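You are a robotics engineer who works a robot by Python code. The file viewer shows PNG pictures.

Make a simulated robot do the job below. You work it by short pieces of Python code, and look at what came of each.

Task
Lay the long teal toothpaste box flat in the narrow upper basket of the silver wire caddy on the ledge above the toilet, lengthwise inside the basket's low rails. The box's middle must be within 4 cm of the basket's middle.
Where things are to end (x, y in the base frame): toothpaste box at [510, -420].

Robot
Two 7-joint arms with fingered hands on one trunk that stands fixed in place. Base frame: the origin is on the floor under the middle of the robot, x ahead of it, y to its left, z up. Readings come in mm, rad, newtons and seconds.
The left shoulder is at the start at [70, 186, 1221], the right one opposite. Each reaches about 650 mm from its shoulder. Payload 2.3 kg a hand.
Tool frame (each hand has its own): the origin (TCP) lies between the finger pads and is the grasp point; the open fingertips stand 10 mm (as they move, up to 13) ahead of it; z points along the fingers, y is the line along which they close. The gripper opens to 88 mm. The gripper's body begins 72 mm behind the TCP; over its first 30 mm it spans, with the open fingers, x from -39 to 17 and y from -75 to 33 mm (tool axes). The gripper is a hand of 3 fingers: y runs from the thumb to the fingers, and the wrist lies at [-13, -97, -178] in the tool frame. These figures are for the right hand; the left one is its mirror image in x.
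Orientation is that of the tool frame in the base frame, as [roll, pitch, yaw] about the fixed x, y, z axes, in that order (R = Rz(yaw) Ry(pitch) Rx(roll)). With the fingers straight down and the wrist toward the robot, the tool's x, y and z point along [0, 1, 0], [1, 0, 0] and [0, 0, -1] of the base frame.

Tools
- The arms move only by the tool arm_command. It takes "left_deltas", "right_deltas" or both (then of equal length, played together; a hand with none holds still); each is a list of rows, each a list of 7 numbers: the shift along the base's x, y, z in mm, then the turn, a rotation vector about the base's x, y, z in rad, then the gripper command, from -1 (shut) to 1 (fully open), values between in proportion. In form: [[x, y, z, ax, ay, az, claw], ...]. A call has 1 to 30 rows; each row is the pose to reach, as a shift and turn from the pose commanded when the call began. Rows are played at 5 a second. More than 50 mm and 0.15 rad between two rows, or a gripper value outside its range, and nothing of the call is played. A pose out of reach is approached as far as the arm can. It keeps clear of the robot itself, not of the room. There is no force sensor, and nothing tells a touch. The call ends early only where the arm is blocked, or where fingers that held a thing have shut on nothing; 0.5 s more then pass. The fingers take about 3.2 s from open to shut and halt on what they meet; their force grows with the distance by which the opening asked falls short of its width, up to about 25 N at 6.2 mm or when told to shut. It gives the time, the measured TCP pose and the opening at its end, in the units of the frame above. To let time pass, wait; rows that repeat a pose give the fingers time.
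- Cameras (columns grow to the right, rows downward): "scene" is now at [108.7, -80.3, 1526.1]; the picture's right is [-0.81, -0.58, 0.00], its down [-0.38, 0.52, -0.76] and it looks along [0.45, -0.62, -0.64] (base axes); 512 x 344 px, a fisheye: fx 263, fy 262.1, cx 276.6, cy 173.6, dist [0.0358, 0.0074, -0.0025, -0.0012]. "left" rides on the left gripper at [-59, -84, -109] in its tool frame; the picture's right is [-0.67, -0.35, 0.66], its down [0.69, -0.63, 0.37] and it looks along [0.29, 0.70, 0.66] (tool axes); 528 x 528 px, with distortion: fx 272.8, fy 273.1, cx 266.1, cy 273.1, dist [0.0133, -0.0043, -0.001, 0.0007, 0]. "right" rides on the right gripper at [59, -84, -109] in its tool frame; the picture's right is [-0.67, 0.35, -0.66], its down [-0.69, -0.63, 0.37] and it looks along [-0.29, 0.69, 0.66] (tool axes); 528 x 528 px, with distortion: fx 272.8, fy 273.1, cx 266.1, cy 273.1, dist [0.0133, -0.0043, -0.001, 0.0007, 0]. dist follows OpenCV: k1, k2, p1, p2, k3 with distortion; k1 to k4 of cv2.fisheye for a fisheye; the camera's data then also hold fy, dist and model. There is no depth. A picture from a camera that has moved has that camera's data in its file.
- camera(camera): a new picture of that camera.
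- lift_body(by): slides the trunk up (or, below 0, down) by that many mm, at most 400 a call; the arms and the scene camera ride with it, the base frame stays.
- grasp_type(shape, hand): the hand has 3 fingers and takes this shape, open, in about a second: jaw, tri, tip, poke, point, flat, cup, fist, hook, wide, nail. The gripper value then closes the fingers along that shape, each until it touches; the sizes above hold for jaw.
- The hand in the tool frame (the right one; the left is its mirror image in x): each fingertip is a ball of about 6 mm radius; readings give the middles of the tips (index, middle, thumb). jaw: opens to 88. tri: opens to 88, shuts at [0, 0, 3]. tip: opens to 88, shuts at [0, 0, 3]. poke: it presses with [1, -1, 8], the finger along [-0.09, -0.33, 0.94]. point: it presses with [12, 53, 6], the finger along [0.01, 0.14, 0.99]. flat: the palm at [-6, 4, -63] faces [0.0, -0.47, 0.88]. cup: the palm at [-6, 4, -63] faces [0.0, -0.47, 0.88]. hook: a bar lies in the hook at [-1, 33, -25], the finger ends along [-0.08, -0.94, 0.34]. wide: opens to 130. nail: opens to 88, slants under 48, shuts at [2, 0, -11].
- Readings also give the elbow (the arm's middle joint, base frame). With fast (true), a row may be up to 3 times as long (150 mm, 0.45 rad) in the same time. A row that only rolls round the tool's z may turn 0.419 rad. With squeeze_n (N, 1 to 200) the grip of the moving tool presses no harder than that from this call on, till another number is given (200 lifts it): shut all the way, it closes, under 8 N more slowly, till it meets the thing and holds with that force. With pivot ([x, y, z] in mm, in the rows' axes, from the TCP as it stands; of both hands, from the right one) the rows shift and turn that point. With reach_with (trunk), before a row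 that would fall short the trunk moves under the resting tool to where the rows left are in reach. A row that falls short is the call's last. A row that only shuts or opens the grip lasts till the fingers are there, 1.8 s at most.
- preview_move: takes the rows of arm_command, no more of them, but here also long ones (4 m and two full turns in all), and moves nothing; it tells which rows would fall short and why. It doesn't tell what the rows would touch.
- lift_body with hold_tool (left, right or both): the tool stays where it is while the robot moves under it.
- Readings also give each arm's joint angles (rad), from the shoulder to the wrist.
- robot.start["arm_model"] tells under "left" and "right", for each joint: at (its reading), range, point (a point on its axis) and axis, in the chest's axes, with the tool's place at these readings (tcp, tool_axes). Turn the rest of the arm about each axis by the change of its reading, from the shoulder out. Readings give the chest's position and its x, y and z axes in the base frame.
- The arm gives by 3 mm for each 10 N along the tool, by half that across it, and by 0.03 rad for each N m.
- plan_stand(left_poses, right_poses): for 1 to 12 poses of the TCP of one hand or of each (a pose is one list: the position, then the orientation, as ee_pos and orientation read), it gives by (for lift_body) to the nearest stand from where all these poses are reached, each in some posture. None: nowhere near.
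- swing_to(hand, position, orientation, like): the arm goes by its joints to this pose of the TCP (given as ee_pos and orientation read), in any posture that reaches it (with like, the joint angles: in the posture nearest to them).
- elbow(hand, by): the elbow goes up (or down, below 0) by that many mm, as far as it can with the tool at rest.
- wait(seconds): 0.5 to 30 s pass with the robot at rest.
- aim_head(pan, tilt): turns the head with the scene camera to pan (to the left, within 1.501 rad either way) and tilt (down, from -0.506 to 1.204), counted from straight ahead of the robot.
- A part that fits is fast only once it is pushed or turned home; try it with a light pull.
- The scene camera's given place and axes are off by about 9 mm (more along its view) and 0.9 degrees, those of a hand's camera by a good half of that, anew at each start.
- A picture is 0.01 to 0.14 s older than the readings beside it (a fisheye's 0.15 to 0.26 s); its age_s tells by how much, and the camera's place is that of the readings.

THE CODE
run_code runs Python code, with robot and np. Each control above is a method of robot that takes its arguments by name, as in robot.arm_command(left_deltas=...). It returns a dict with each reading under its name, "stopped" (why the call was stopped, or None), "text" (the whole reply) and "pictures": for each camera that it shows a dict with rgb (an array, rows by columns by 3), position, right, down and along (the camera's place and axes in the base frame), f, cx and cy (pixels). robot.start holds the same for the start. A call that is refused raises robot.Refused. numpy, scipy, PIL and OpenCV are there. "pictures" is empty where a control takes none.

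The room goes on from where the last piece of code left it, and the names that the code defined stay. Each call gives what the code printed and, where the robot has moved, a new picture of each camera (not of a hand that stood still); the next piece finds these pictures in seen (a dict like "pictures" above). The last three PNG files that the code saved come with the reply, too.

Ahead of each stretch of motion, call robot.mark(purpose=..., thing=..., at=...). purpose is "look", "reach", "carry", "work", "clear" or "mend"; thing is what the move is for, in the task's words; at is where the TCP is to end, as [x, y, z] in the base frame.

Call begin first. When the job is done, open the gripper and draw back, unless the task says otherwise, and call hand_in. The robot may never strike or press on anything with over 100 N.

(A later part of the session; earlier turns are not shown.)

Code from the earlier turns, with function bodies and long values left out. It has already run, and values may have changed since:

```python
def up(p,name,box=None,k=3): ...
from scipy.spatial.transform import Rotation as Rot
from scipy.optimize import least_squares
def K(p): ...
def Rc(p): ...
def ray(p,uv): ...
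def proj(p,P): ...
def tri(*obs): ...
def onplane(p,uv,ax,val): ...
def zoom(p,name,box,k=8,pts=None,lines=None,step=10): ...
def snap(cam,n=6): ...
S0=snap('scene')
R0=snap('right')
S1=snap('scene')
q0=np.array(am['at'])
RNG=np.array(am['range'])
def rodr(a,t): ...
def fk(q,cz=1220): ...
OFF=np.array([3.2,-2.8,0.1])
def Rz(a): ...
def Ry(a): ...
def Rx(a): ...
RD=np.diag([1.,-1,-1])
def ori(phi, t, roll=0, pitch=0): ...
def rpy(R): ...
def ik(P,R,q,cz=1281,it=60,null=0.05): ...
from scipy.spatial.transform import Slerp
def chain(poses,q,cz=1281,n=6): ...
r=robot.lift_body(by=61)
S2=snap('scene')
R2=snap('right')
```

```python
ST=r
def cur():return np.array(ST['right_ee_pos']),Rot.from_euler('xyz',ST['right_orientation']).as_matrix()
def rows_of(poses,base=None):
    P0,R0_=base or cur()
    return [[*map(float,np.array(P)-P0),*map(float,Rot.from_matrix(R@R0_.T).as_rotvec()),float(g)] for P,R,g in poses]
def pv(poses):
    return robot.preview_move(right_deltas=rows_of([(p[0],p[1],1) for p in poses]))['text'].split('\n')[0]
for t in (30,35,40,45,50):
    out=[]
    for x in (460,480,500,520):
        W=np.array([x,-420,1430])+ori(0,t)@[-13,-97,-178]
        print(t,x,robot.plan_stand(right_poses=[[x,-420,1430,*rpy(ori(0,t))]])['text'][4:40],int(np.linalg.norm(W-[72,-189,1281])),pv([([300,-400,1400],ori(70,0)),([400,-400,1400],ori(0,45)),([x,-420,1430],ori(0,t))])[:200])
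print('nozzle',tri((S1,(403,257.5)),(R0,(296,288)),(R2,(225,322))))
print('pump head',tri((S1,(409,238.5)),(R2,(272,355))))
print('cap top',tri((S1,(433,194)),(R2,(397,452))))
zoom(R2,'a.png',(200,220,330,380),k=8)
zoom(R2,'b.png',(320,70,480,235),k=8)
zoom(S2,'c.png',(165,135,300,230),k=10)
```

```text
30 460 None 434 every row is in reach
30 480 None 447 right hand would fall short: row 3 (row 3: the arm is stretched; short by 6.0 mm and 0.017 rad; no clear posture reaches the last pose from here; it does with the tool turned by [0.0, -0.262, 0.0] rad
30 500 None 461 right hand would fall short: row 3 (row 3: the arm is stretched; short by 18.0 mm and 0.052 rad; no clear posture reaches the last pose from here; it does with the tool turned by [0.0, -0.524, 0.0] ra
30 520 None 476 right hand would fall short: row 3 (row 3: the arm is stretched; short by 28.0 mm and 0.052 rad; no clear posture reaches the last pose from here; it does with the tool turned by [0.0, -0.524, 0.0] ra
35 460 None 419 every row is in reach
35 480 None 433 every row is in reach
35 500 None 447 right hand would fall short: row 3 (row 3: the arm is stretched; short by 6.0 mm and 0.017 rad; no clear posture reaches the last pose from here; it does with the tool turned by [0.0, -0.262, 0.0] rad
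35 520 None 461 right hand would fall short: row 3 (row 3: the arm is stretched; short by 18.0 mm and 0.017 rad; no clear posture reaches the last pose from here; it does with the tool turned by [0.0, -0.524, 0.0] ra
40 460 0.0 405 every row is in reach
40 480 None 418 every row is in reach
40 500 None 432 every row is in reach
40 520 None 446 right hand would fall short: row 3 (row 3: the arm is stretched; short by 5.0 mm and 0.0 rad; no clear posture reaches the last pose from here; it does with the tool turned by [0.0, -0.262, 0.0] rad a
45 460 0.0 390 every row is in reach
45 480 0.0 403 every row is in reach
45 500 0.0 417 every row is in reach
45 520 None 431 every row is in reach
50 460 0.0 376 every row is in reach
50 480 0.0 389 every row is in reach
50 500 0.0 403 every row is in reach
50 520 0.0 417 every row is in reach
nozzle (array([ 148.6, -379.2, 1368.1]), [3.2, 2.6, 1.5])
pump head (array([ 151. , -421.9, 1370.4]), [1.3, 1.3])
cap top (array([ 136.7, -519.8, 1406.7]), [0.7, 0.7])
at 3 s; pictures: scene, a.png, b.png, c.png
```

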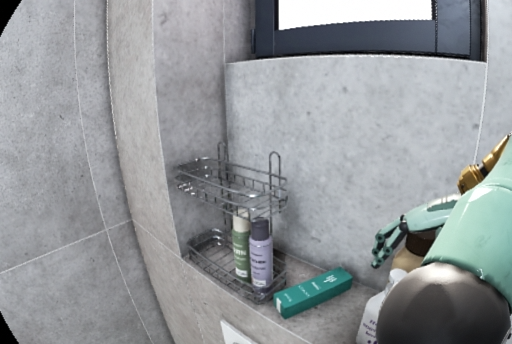

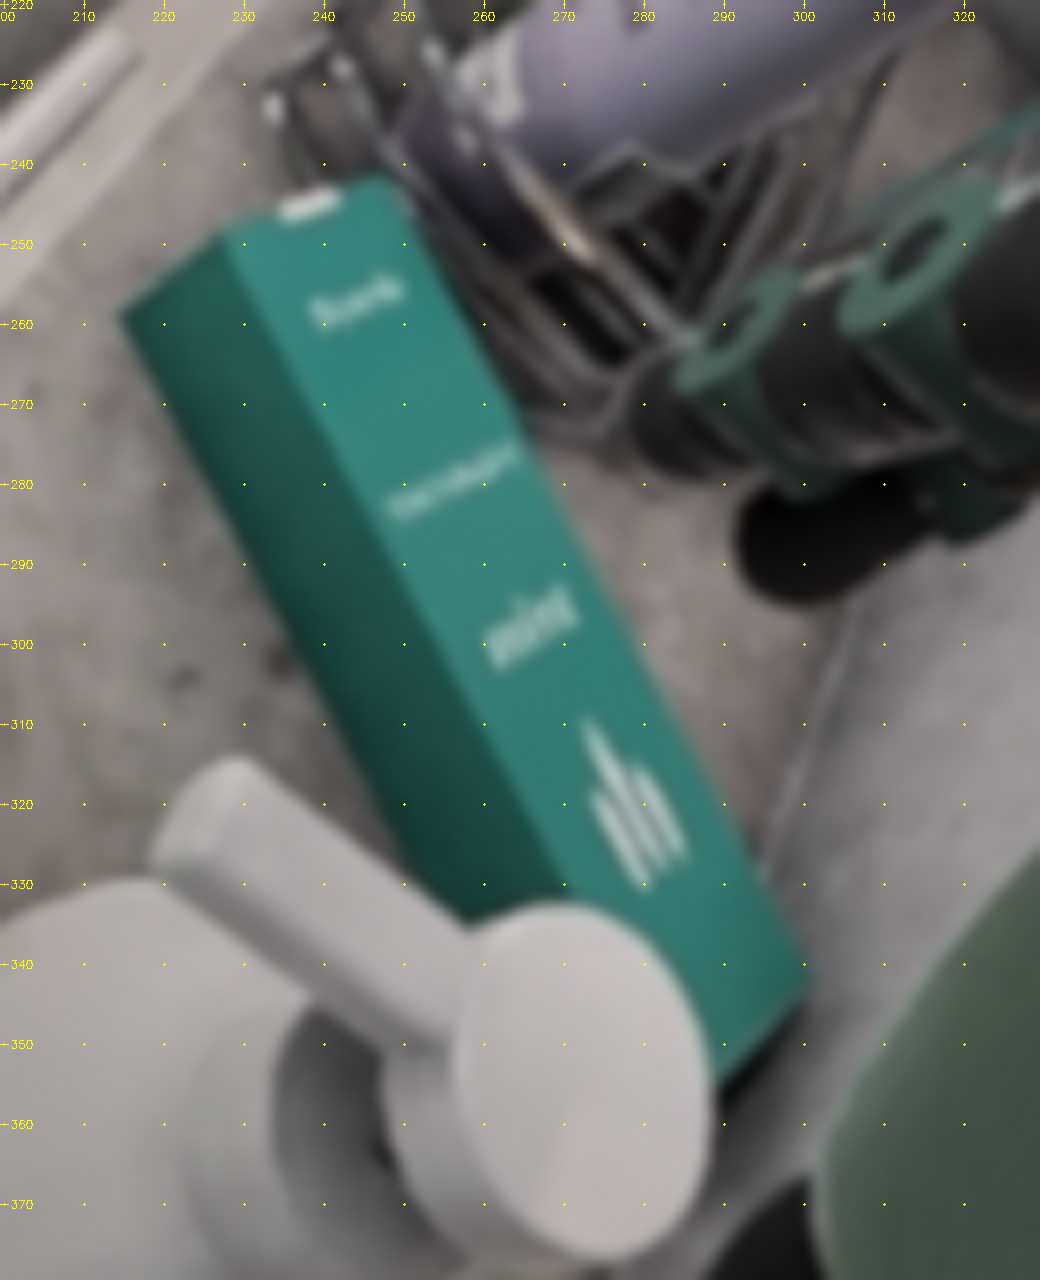

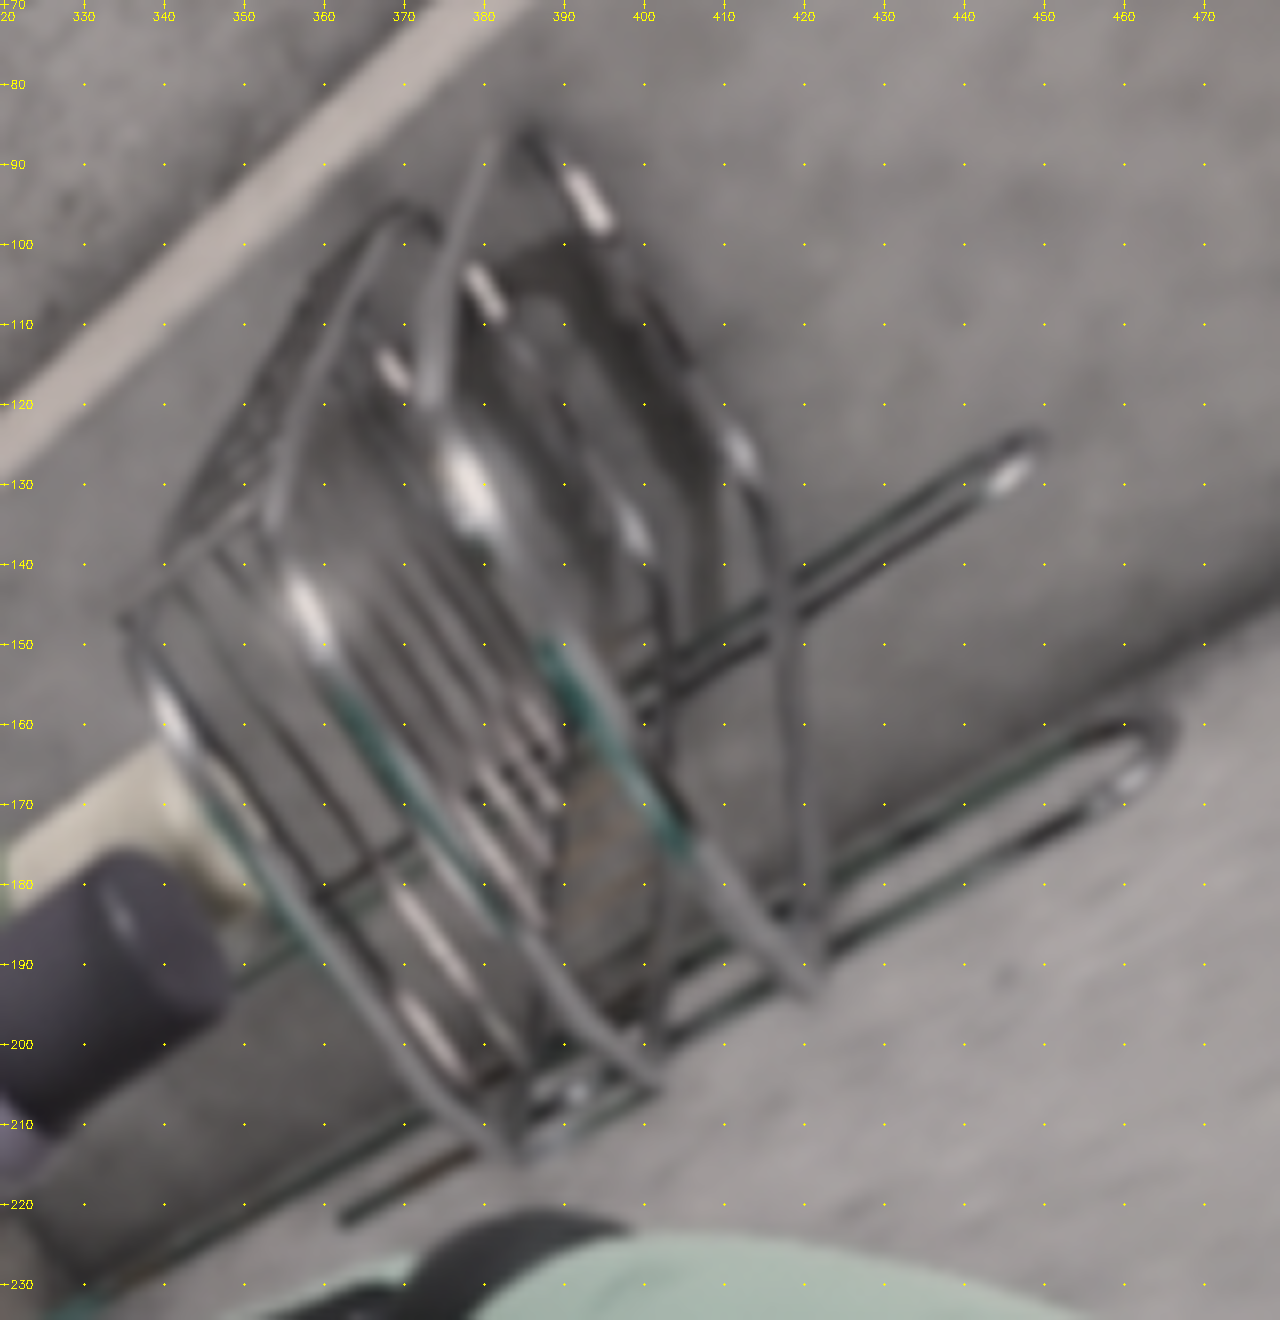

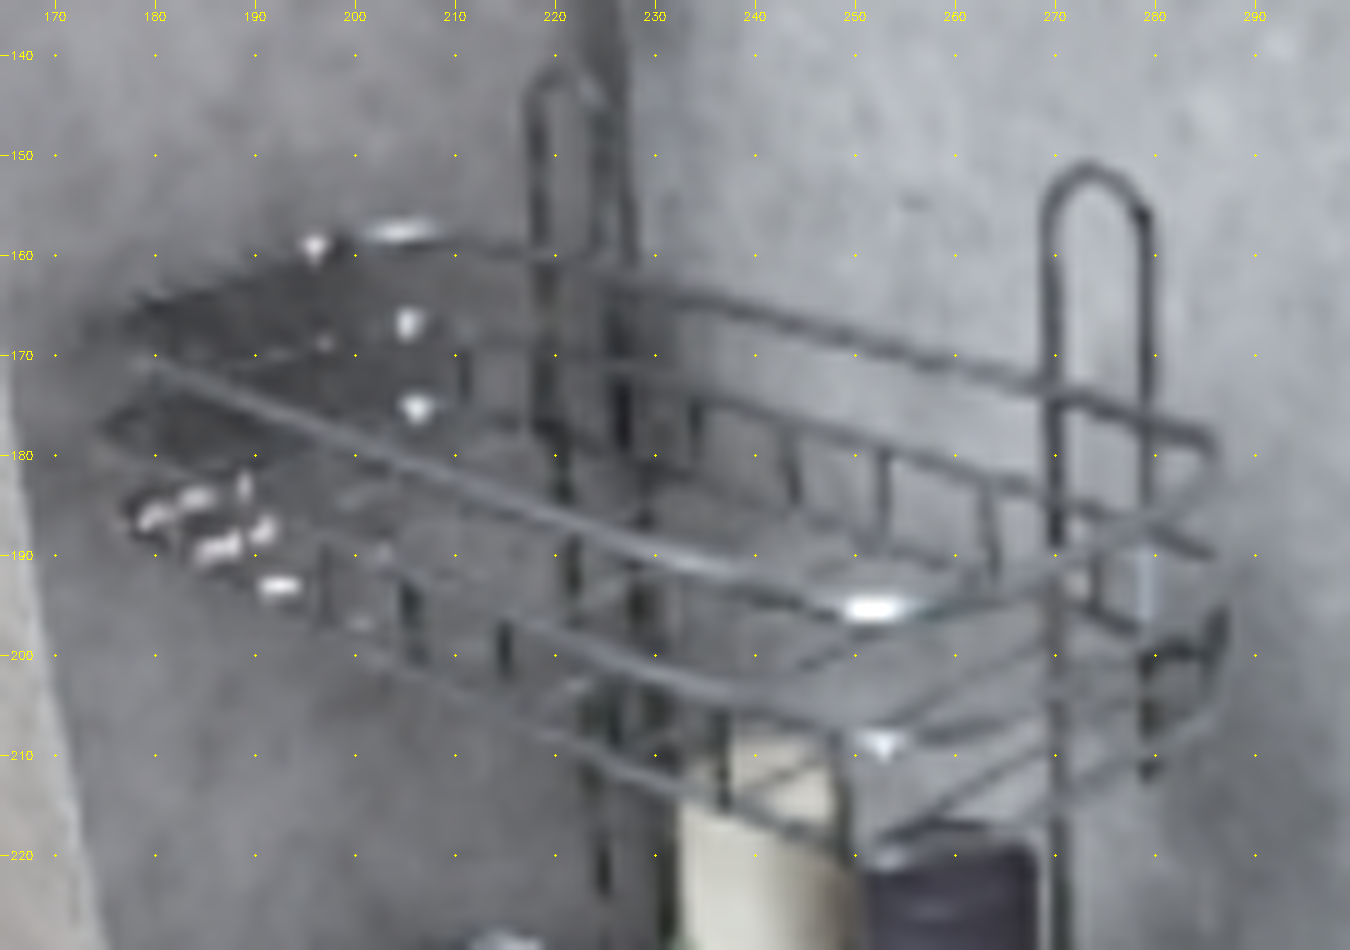

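```python
from scipy.interpolate import PchipInterpolator
CMD=[*cur(),1.0]
def gv(w):return 2*w/88-1
def path(wps,mm=30,rad=0.1,start=None,n=None):
    wps=[start or CMD]+list(wps)
    P=np.array([w[0] for w in wps],float);Rb=wps[0][1]
    V=np.array([Rot.from_matrix(w[1]@Rb.T).as_rotvec() for w in wps]);G=np.array([w[2] for w in wps],float)
    d=np.maximum(np.linalg.norm(np.diff(P,axis=0),axis=1)/mm,np.linalg.norm(np.diff(V,axis=0),axis=1)/rad)+1e-3
    u=np.r_[0,np.cumsum(d)];f=PchipInterpolator(u,np.c_[P,V,G])
    n=n or int(np.ceil(u[-1]))+2
    w=np.minimum(1,np.minimum(np.arange(n)+.8,n-np.arange(n)-.3)/2.2);us=np.cumsum(w)/w.sum()*u[-1]
    return [(y[:3],Rot.from_rotvec(y[3:6]).as_matrix()@Rb,float(np.clip(y[6],-1,1))) for y in f(us)]
def prev(poses):return robot.preview_move(right_deltas=rows_of(poses,CMD[:2]))['text']
def go(poses,**kw):
    global ST,CMD
    ST=robot.arm_command(right_deltas=rows_of(poses,CMD[:2]),**kw)
    CMD=[np.array(poses[-1][0],float),poses[-1][1],poses[-1][2]]
    print('\n'.join(l for l in ST['text'].split('\n') if not l.startswith('left')));print('stopped',ST['stopped'])
    P,R=cur();print('err',(P-CMD[0]).round(1),Rot.from_matrix(R@CMD[1].T).as_rotvec().round(3))
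ps=path([([245,-392,1405],ori(82,2),1),([292,-425,1365],ori(72,5),gv(82)),([310,-455,1305],ori(68,7),gv(76))])
txt=prev(ps);print(len(ps),txt)
if txt.startswith('every row'):
    go(ps)
    S3=snap('scene');R3=snap('right');ST3=ST
    up(S3,'a.png',k=3);up(R3,'b.png',k=2.5)
```

```text
11 every row is in reach
right fingertips at the last pose, as now bent (base frame): [[356.0, -467.0, 1303.0], [352.0, -480.0, 1301.0], [262.0, -434.0, 1303.0]]
time: 5.8
right_ee_pos: [308.0, -453.4, 1305.3]
right_orientation: [-3.141, -0.114, 1.187]
right_gripper_width: 78.4
right_shape: jaw
right_fingertips: [[5.3, 40.1, 4.7], [-9.5, 43.6, 2.5], [-0.1, -44.4, 2.8]]
right_joint angles: [2.464, 0.105, -1.669, 1.515, 1.337, -1.51, -1.271]
right_elbow: [212.3, -232.0, 1458.3]
right joints allow a turn about the tool's z of: [2.094, -1.047]
trunk travel left (down, up): [-840.0, 0.0]
chest position: [4.3, -3.0, 1282.3]
chest axes: [[1.0, 0.0, -0.0036], [0.0, 1.0, 0.0026], [0.0036, -0.0026, 1.0]]
head pan, tilt: [-0.901, 0.332]
stopped None
err [-2.   1.6  0.3] [-0.007  0.004  0.   ]
at 6 s; pictures: scene, right, a.png, b.png
```

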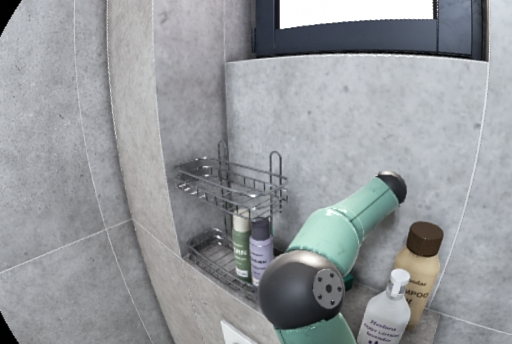

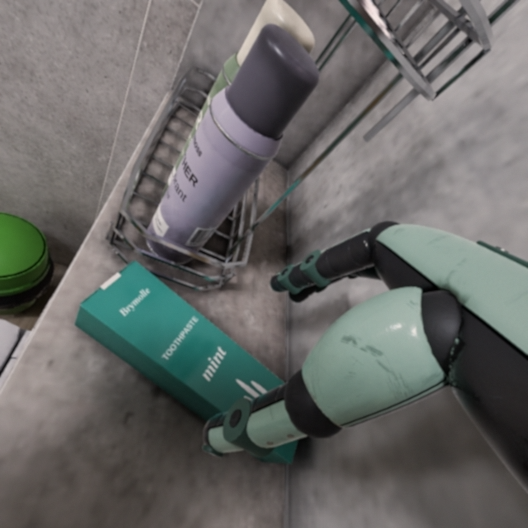

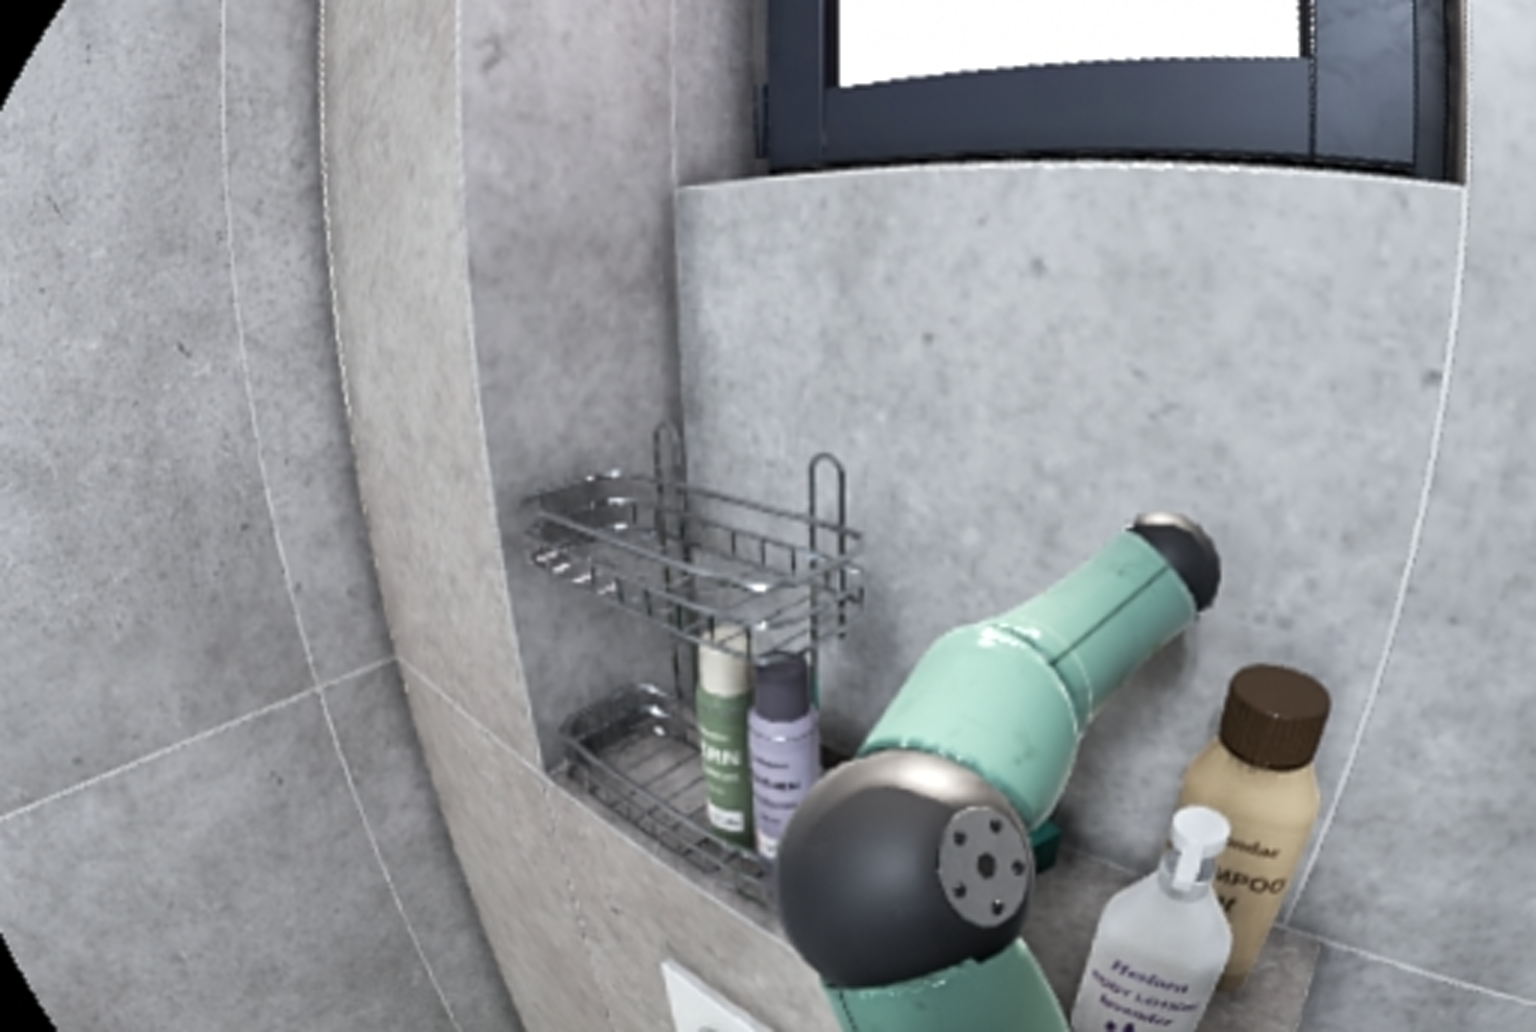

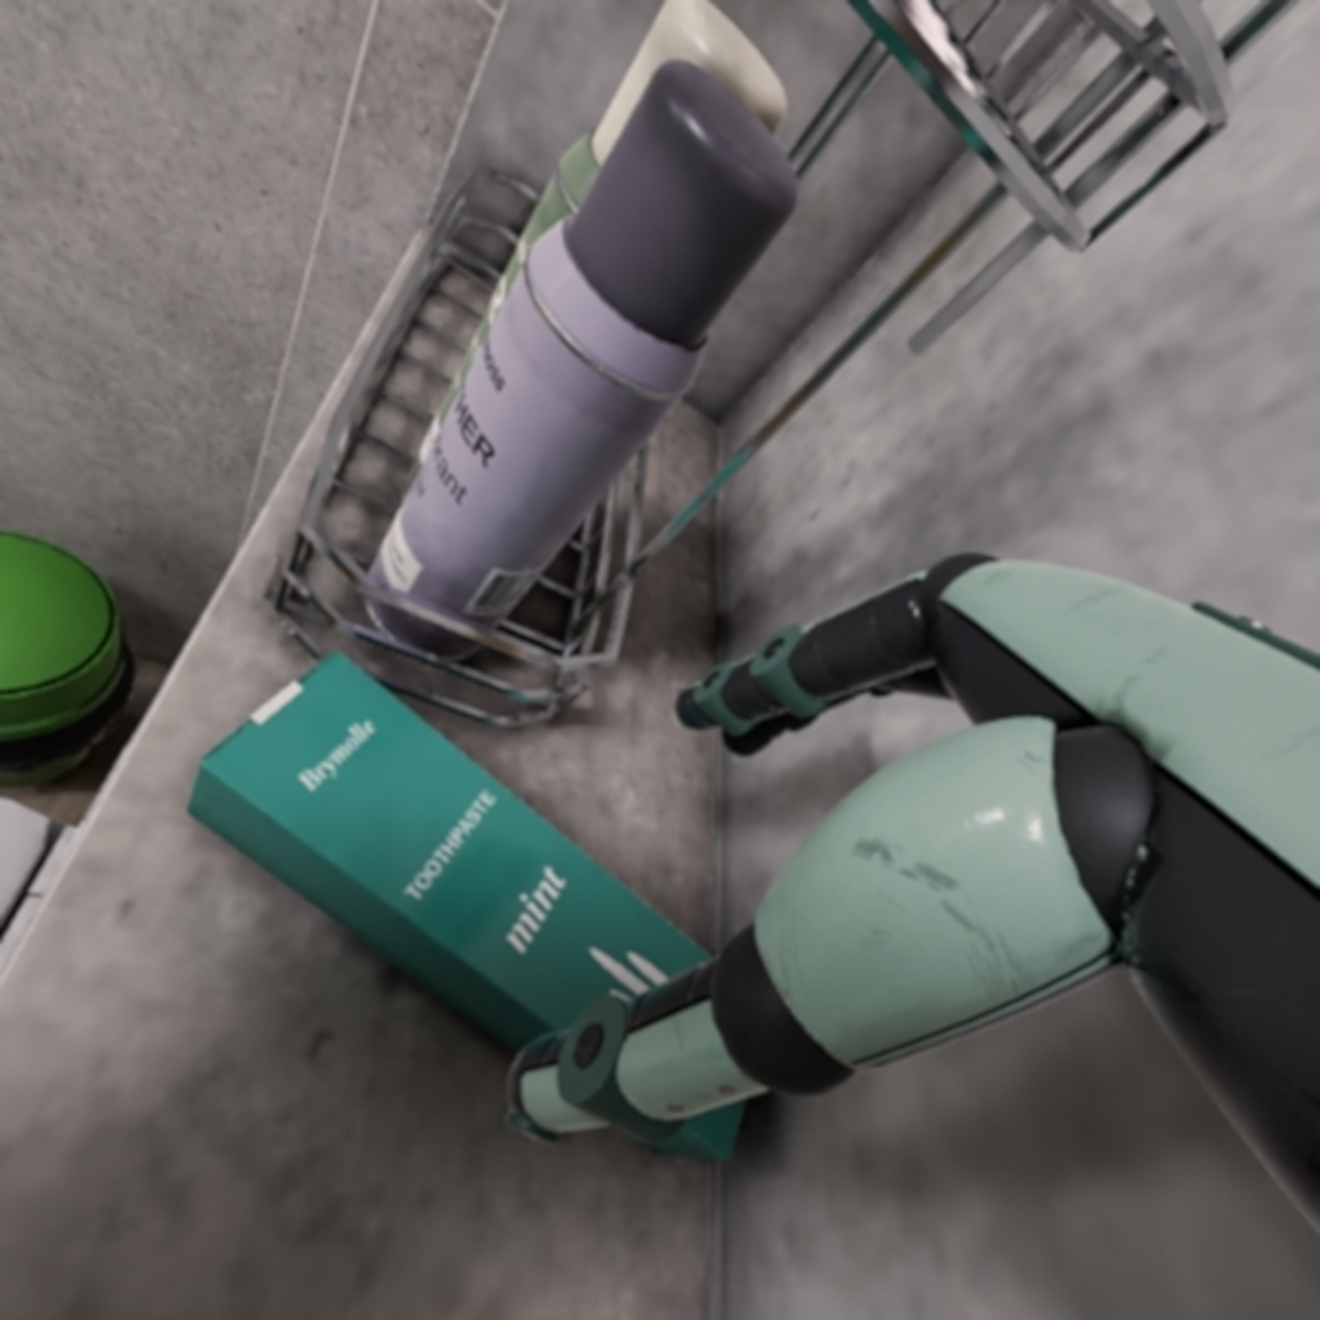

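```python
zoom(R3,'a.png',(60,240,320,480),k=5)
zoom(S2,'b.png',(260,255,370,330),k=10)
zoom(S3,'c.png',(340,160,460,344),k=7)
```

```text
at 6 s; pictures: a.png, b.png, c.png
```

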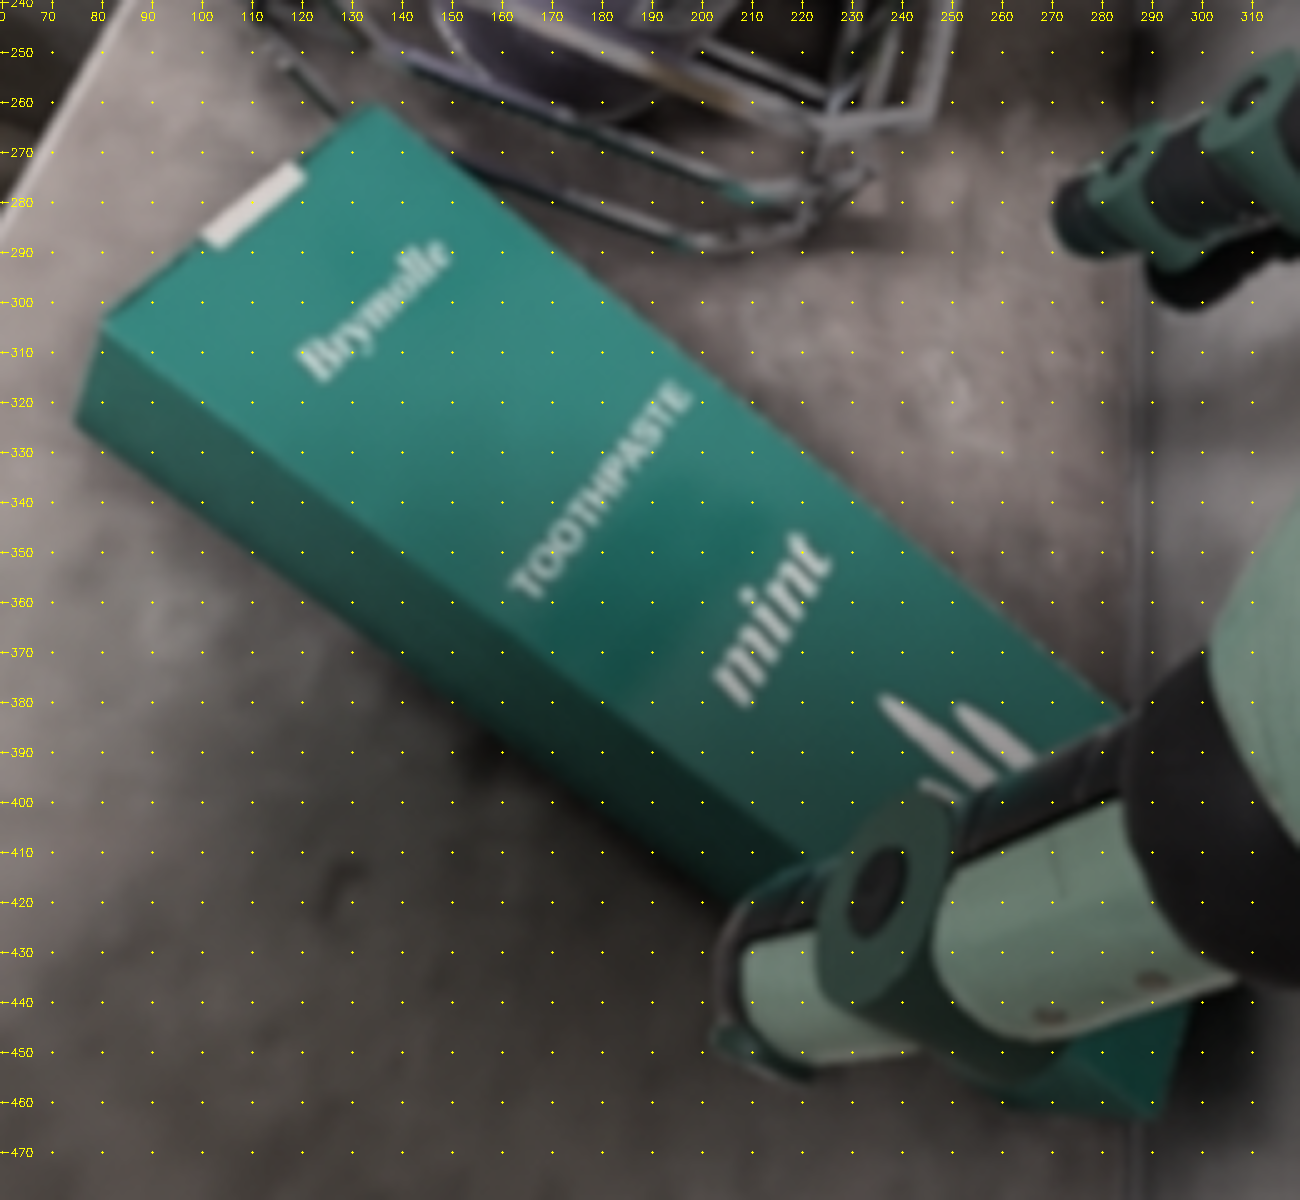

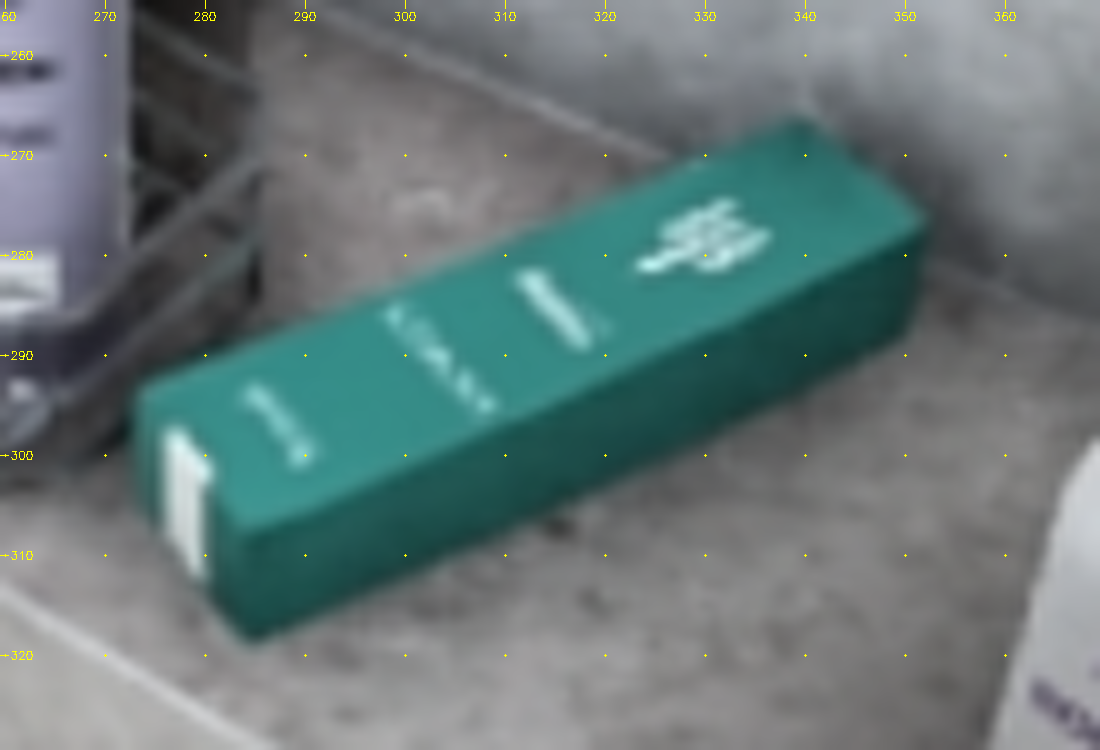

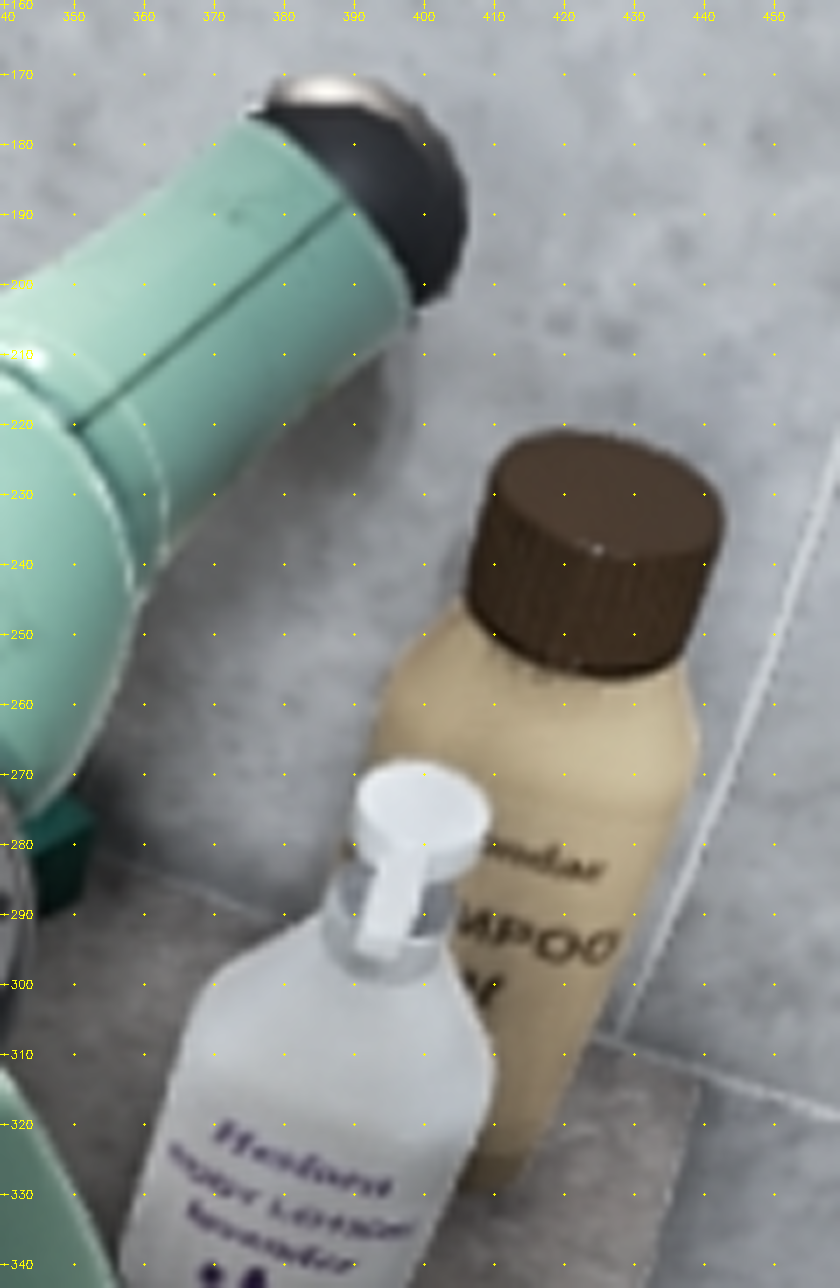

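```python
V={'S0':S0,'S1':S1,'S2':S2,'S3':S3,'R0':R0,'R2':R2,'R3':R3}
def corr(p,c):
    q=dict(p);M=Rc(p);q['position']=p['position']+M@c[:3];M=M@Rot.from_rotvec(c[3:6]).as_matrix()
    q['right'],q['down'],q['along']=M.T;return q
def boxpts(b):
    x,y,z,phi,L,W,H=b;return {(i,j,k):np.array([x,y,z])+Rz(phi)@[i*L/2,j*W/2,k*H] for i in(-1,1) for j in(-1,1) for k in(0,1)}
bobs={(1,1,0):{'S0':(271.3,179.5),'R0':(238.8,240),'R2':(214.5,259),'R3':(74.5,324),'S2':(284.6,319.3)},
(1,1,1):{'S0':(270.5,165),'R0':(255,228),'R2':(227.5,248.5),'R3':(80,304),'S2':(284,308)},
(1,-1,1):{'S0':(258.3,152.3),'R0':(274.5,221),'R2':(247.5,241.3),'R3':(135,259.7),'S2':(273,293.7)},
(-1,-1,1):{'S0':(329,127.5),'R2':(301,343),'S2':(339.7,265.8)},
(-1,1,1):{'S0':(343.5,137.5),'R3':(291,463.5),'S2':(352.3,276.5)},
(-1,1,0):{'S0':(341,151.5),'S2':(349.7,288.3)}}
pobs={'wireend':{'S1':(279,184),'S0':(263,65),'R0':(406,198),'R2':(362,222),'R3':(365.5,139),'S2':(279.5,212)},
'frvb':{'S1':(246.7,184.7),'S0':(228.3,62),'R0':(385.5,104),'R2':(335,147),'S2':(249,220)},
'frvt':{'S1':(246.3,171),'S0':(228,48),'R0':(409,88),'R2':(353,132)},
'loopL':{'S1':(219,113.7),'R0':(499,92),'R2':(449.5,124.5),'S2':(221,141.8)},
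'loopR':{'S1':(274,118.5),'S2':(274,151.5),'R2':(465.5,161.5)},
'niche':{'S0':(162,132.5),'R0':(298,150.5)},
'tile':{'S0':(85.5,121.7),'R0':(304.6,84.6),'R2':(289.6,100),'S1':(100.7,212),'S2':(106,229.3)},
'pump':{'S1':(409,238.5),'R2':(272.5,354.5),'S3':(400,274.3)},
'cap':{'S1':(433,194),'R2':(397,452),'S3':(426,230)},
'leaf':{'R2':(272.7,309.5),'R3':(235.5,378.5),'S2':(323,281.3)},
'backcorner':{'R0':(349,218),'R3':(287,169)}}
def tool2base(st,p):return np.array(st['right_ee_pos'])+Rot.from_euler('xyz',st['right_orientation']).as_matrix()@np.array(p,float)
known=[('R3',tool2base(ST3,[5.3,40.1,4.7]),(278.5,282.7),2),('R2',tool2base(r,[4.9,49.1,2.2]),(285.7,271),2),('R2',tool2base(r,[-9.2,50.3,3.3]),(299.5,286.7),2),
('S3',tool2base(ST3,[-13,-97,-178]),(389.5,187),2.5)]
names=list(pobs)
def res(x):
    C={k:corr(p,x[:6] if k[0]=='S' else x[6:12]) for k,p in V.items()};B=boxpts(x[12:19]);o=[]
    o+=list(x[:3]/[5,5,8])+list(x[3:6]/0.01)+list(x[6:9]/[3,3,4])+list(x[9:12]/0.006)
    for k,ob in bobs.items():
        for v,uv in ob.items():o+=list((proj(C[v],B[k])[0]-uv)/0.7)
    for i,nm in enumerate(names):
        for v,uv in pobs[nm].items():o+=list((proj(C[v],x[19+3*i:22+3*i])[0]-uv)/0.8)
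    for v,P,uv,sg in known:o+=list((proj(C[v],P)[0]-uv)/sg)
    return np.array(o)
x0=np.r_[np.zeros(12),321,-469,1199,68,180,47,34,np.concatenate([tri(*[(V[v],uv) for v,uv in pobs[n].items()])[0] for n in names])]
sol=least_squares(res,x0,loss='soft_l1',x_scale='jac');X=sol.x
np.set_printoptions(suppress=True,precision=3,linewidth=160)
sd=np.sqrt(np.diag(np.linalg.inv(sol.jac.T@sol.jac)))
print(X[:6],X[6:12]);print('box',X[12:19],sd[12:19]);print('rms',np.sqrt((res(X)**2).mean()));print(res(X).round(1))
for i,n in enumerate(names):print(n,X[19+3*i:22+3*i].round(1),sd[19+3*i:22+3*i].round(1))
```

```text
[ 0.979 -0.691 14.697 -0.008  0.001  0.008] [-2.165 -3.246 11.904  0.007 -0.004  0.002]
box [ 313.261 -455.587 1201.869   66.168  168.219   43.987   34.324] [1.672 1.57  2.502 0.266 1.081 0.618 0.902]
rms 0.7365861264755087
[ 0.2 -0.1  1.8 -0.8  0.1  0.8 -0.7 -1.1  3.   1.2 -0.7  0.3 -0.6  0.4  0.2  0.1 -1.1 -0.8 -0.1 -0.4 -1.1 -0.2  0.  -0.1  0.4 -0.7 -1.1 -0.3 -0.3  0.6  0.
 -0.4  0.3 -0.3  1.7  1.3 -0.2  0.4  0.1  0.6  0.1 -0.7  0.6  1.   0.2 -2.4  0.1  0.3 -0.1  0.7  0.7 -0.6  0.6  0.4  0.1  0.4  1.  -0.2  0.3 -0.   0.3 -0.1
  1.1  0.9 -0.3  0.4 -0.6 -0.5 -0.1 -0.2 -0.   0.9  0.4  0.1  1.1  0.8 -1.1 -1.4 -0.3 -0.7 -0.2  0.6 -0.5 -0.5  1.2 -0.4 -1.1  1.3  0.1  0.9  0.9  0.3 -1.
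 -0.3 -0.3 -0.8 -0.1  0.1  0.4 -1.2 -0.3 -0.  -0.  -0.  -0.   0.  -1.1 -0.6  0.9 -0.5 -0.7  1.2  0.4  0.8 -0.1 -0.1 -0.4 -0.6 -0.4  0.2  0.1 -0.4  0.1  0.5
 -0.1 -0.   0.1 -1.3 -0.6 -0.6  0.6  0.1 -0.2  0.6  1.9  1.1 -1.2 -0.3  1.1 -0.1 -0.2  0.1 -0.2 -0.4 -0.6  0.9]
wireend [ 415.8 -471.  1369.4] [3.  2.3 2.2]
frvb [ 397.9 -365.2 1405.1] [2.9 2.  2.2]
frvt [ 399.6 -367.2 1427.1] [3.1 1.9 2.1]
loopL [ 582.6 -470.9 1494.1] [5.2 3.3 2.3]
loopR [ 429.7 -473.9 1494.5] [3.5 2.7 2.1]
niche [ 641.9 -351.5 1206.3] [8.1 2.9 4.8]
tile [ 955.2 -249.2 1206.3] [14.   3.1  6.3]
pump [ 156.3 -414.6 1372.1] [1.6 1.4 2.1]
cap [ 141.9 -505.  1405.9] [1.6 3.  2.2]
leaf [ 305.1 -474.3 1236.5] [1.8 2.1 3.4]
backcorner [ 645.  -542.5 1202.9] [35.6 14.8 19. ]
at 6 s; pictures: none, as the robot has not moved
```

```python
known+= [('R2',tool2base(r,[-0.7,-50.2,1.9]),(214,448),4),('R3',tool2base(ST3,[-0.1,-44.4,2.8]),(218,433),4)]
def res2(x):
    o=res(x);o[8]*=4/8
    iL=19+3*names.index('loopL');iR=19+3*names.index('loopR')
    return np.r_[o,((x[iL]+x[iR])/2-510)/4,(x[iL+2]-x[iR+2])/1]
sol=least_squares(res2,X,loss='soft_l1',x_scale='jac');X=sol.x
print(X[:6],X[6:12]);print('box',X[12:19]);print(res2(X)[-14:].round(1))
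for i,n in enumerate(names):print(n,X[19+3*i:22+3*i].round(1))
cS=lambda p:corr(p,X[:6]);cR=lambda p:corr(p,X[6:12])
def rail(x0,x1,y0,y1,z,rr=25,n=3):
    P=[]
    for cx,cy,a0 in ((x1-rr,y1-rr,0),(x0+rr,y1-rr,90),(x0+rr,y0+rr,180),(x1-rr,y0+rr,270)):
        for a in np.radians(np.linspace(a0,a0+90,n+1)):P.append([cx+rr*np.cos(a),cy+rr*np.sin(a),z])
    return np.array(P)
def segs(P):return list(zip(P,np.roll(P,-1,0)))
robs={2:{'R2':[(373,118),(376,101),(380,90),(393,94),(404,113),(417,140),(418,160),(420,180),(421,192),(410,182),(400,170),(390,153),(378,130)],
 'S2':[(180,171),(200,179),(220,186),(240,192),(252,195),(270,191),(280,186),(286,180),(270,174),(250,168.5),(230,163),(204,157.7),(196,159)],
 'S0':[(160,31),(200,32),(231,33),(250,30),(268,24),(240,22),(200,20.5),(172,23),(160,26)]},
 1:{'R2':[(353.5,133),(358,117),(366,100),(358,145),(370,168),(384,187),(400,204),(403,160),(380,106)],'S2':[(230,202),(245,207),(253,209),(270,206),(270,184.5),(250,179),(234,174.5)]},
 0:{'R2':[(336,149),(341,160),(355,183),(370,202),(383,213),(387,195)],'S0':[(200,58),(215,60.5),(233,62.5),(250,59),(268,49),(230,43.5)],'S2':[(240,216),(253,220.5),(275,212)]}}
def bres(b):
    o=[]
    for k,ob in robs.items():
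        P=rail(*b[:4],b[4+k],b[7]);D=np.concatenate([np.linspace(a,c,8,endpoint=False) for a,c in segs(P)])
        for v,uvs in ob.items():
            q=proj((cS if v[0]=='S' else cR)(V[v]),D);q2=np.roll(q,-1,0)
            for uv in uvs:
                tt=np.clip(((uv-q)*(q2-q)).sum(1)/((q2-q)**2).sum(1),0,1)
                o.append(np.linalg.norm(q+tt[:,None]*(q2-q)-uv,axis=1).min())
    return np.array(o)
sb=least_squares(bres,[382,640,-472,-364,1405,1428,1452,25],loss='soft_l1');BK=sb.x;print(BK,bres(BK).round(1))
BL=sum([segs(rail(*BK[:4],BK[4+k],BK[7])) for k in range(3)],[])
def boxlines(B):return [(B[a],B[b]) for a in B for b in B if a<b and sum(i!=j for i,j in zip(a,b))==1]
zoom(cR(R2),'a.png',(320,70,480,235),k=7,lines=BL)
zoom(cS(S2),'b.png',(165,135,300,230),k=9,lines=BL)
zoom(cR(R3),'c.png',(0,0,528,528),k=2.5,step=50,lines=boxlines(boxpts(X[12:19]))+[l for l in BL if l[0][1]<-420 or l[1][1]<-420],pts=[tool2base(ST3,p) for p in ST3['right_fingertips']])
```

```text
[ 0.983 -0.712 14.99  -0.008  0.001  0.008] [-1.789 -3.2   12.504  0.007 -0.004  0.003]
box [ 313.531 -456.115 1201.555   66.125  168.253   44.022   34.314]
[ 0.8 -0.2 -0.4  0.  -0.4 -0.5 -0.6  0.9 -0.   0.4  1.4  0.2 -0.6 -0.2]
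wireend [ 416.4 -471.9 1368.9]
frvb [ 398.6 -365.9 1404.8]
frvt [ 400.3 -368.  1426.8]
loopL [ 584.7 -472.4 1493.9]
loopR [ 430.9 -475.1 1494.1]
niche [ 643.3 -352.4 1205.5]
tile [ 958.  -249.9 1205. ]
pump [ 156.5 -414.8 1372.1]
cap [ 142.  -505.  1405.8]
leaf [ 305.3 -474.8 1236.3]
backcorner [ 645.5 -543.4 1202.3]
[ 381.48   650.307 -470.263 -366.177 1404.127 1425.612 1448.798   31.156] [1.7 0.4 0.1 1.  0.2 0.1 0.6 0.4 1.1 0.2 1.  0.3 2.  0.3 0.8 0.6 0.5 0.5 0.1 0.1 0.6 1.1 0.8 0.5 0.4 0.7 0.1 0.1 0.1 0.5 0.2 0.4 0.  0.  0.  1.5 0.1 0.7 2.3
 0.3 0.5 1.  0.3 0.2 0.9 0.6 1.6 2.1 0.7 1.  1.3 0.1 1.3 0.1 0.6 0.6 0.2 0.2 0.4 0.8 0.  0.6 0.6 0.1 1.6 0. ]
at 6 s; pictures: a.png, b.png, c.png
```

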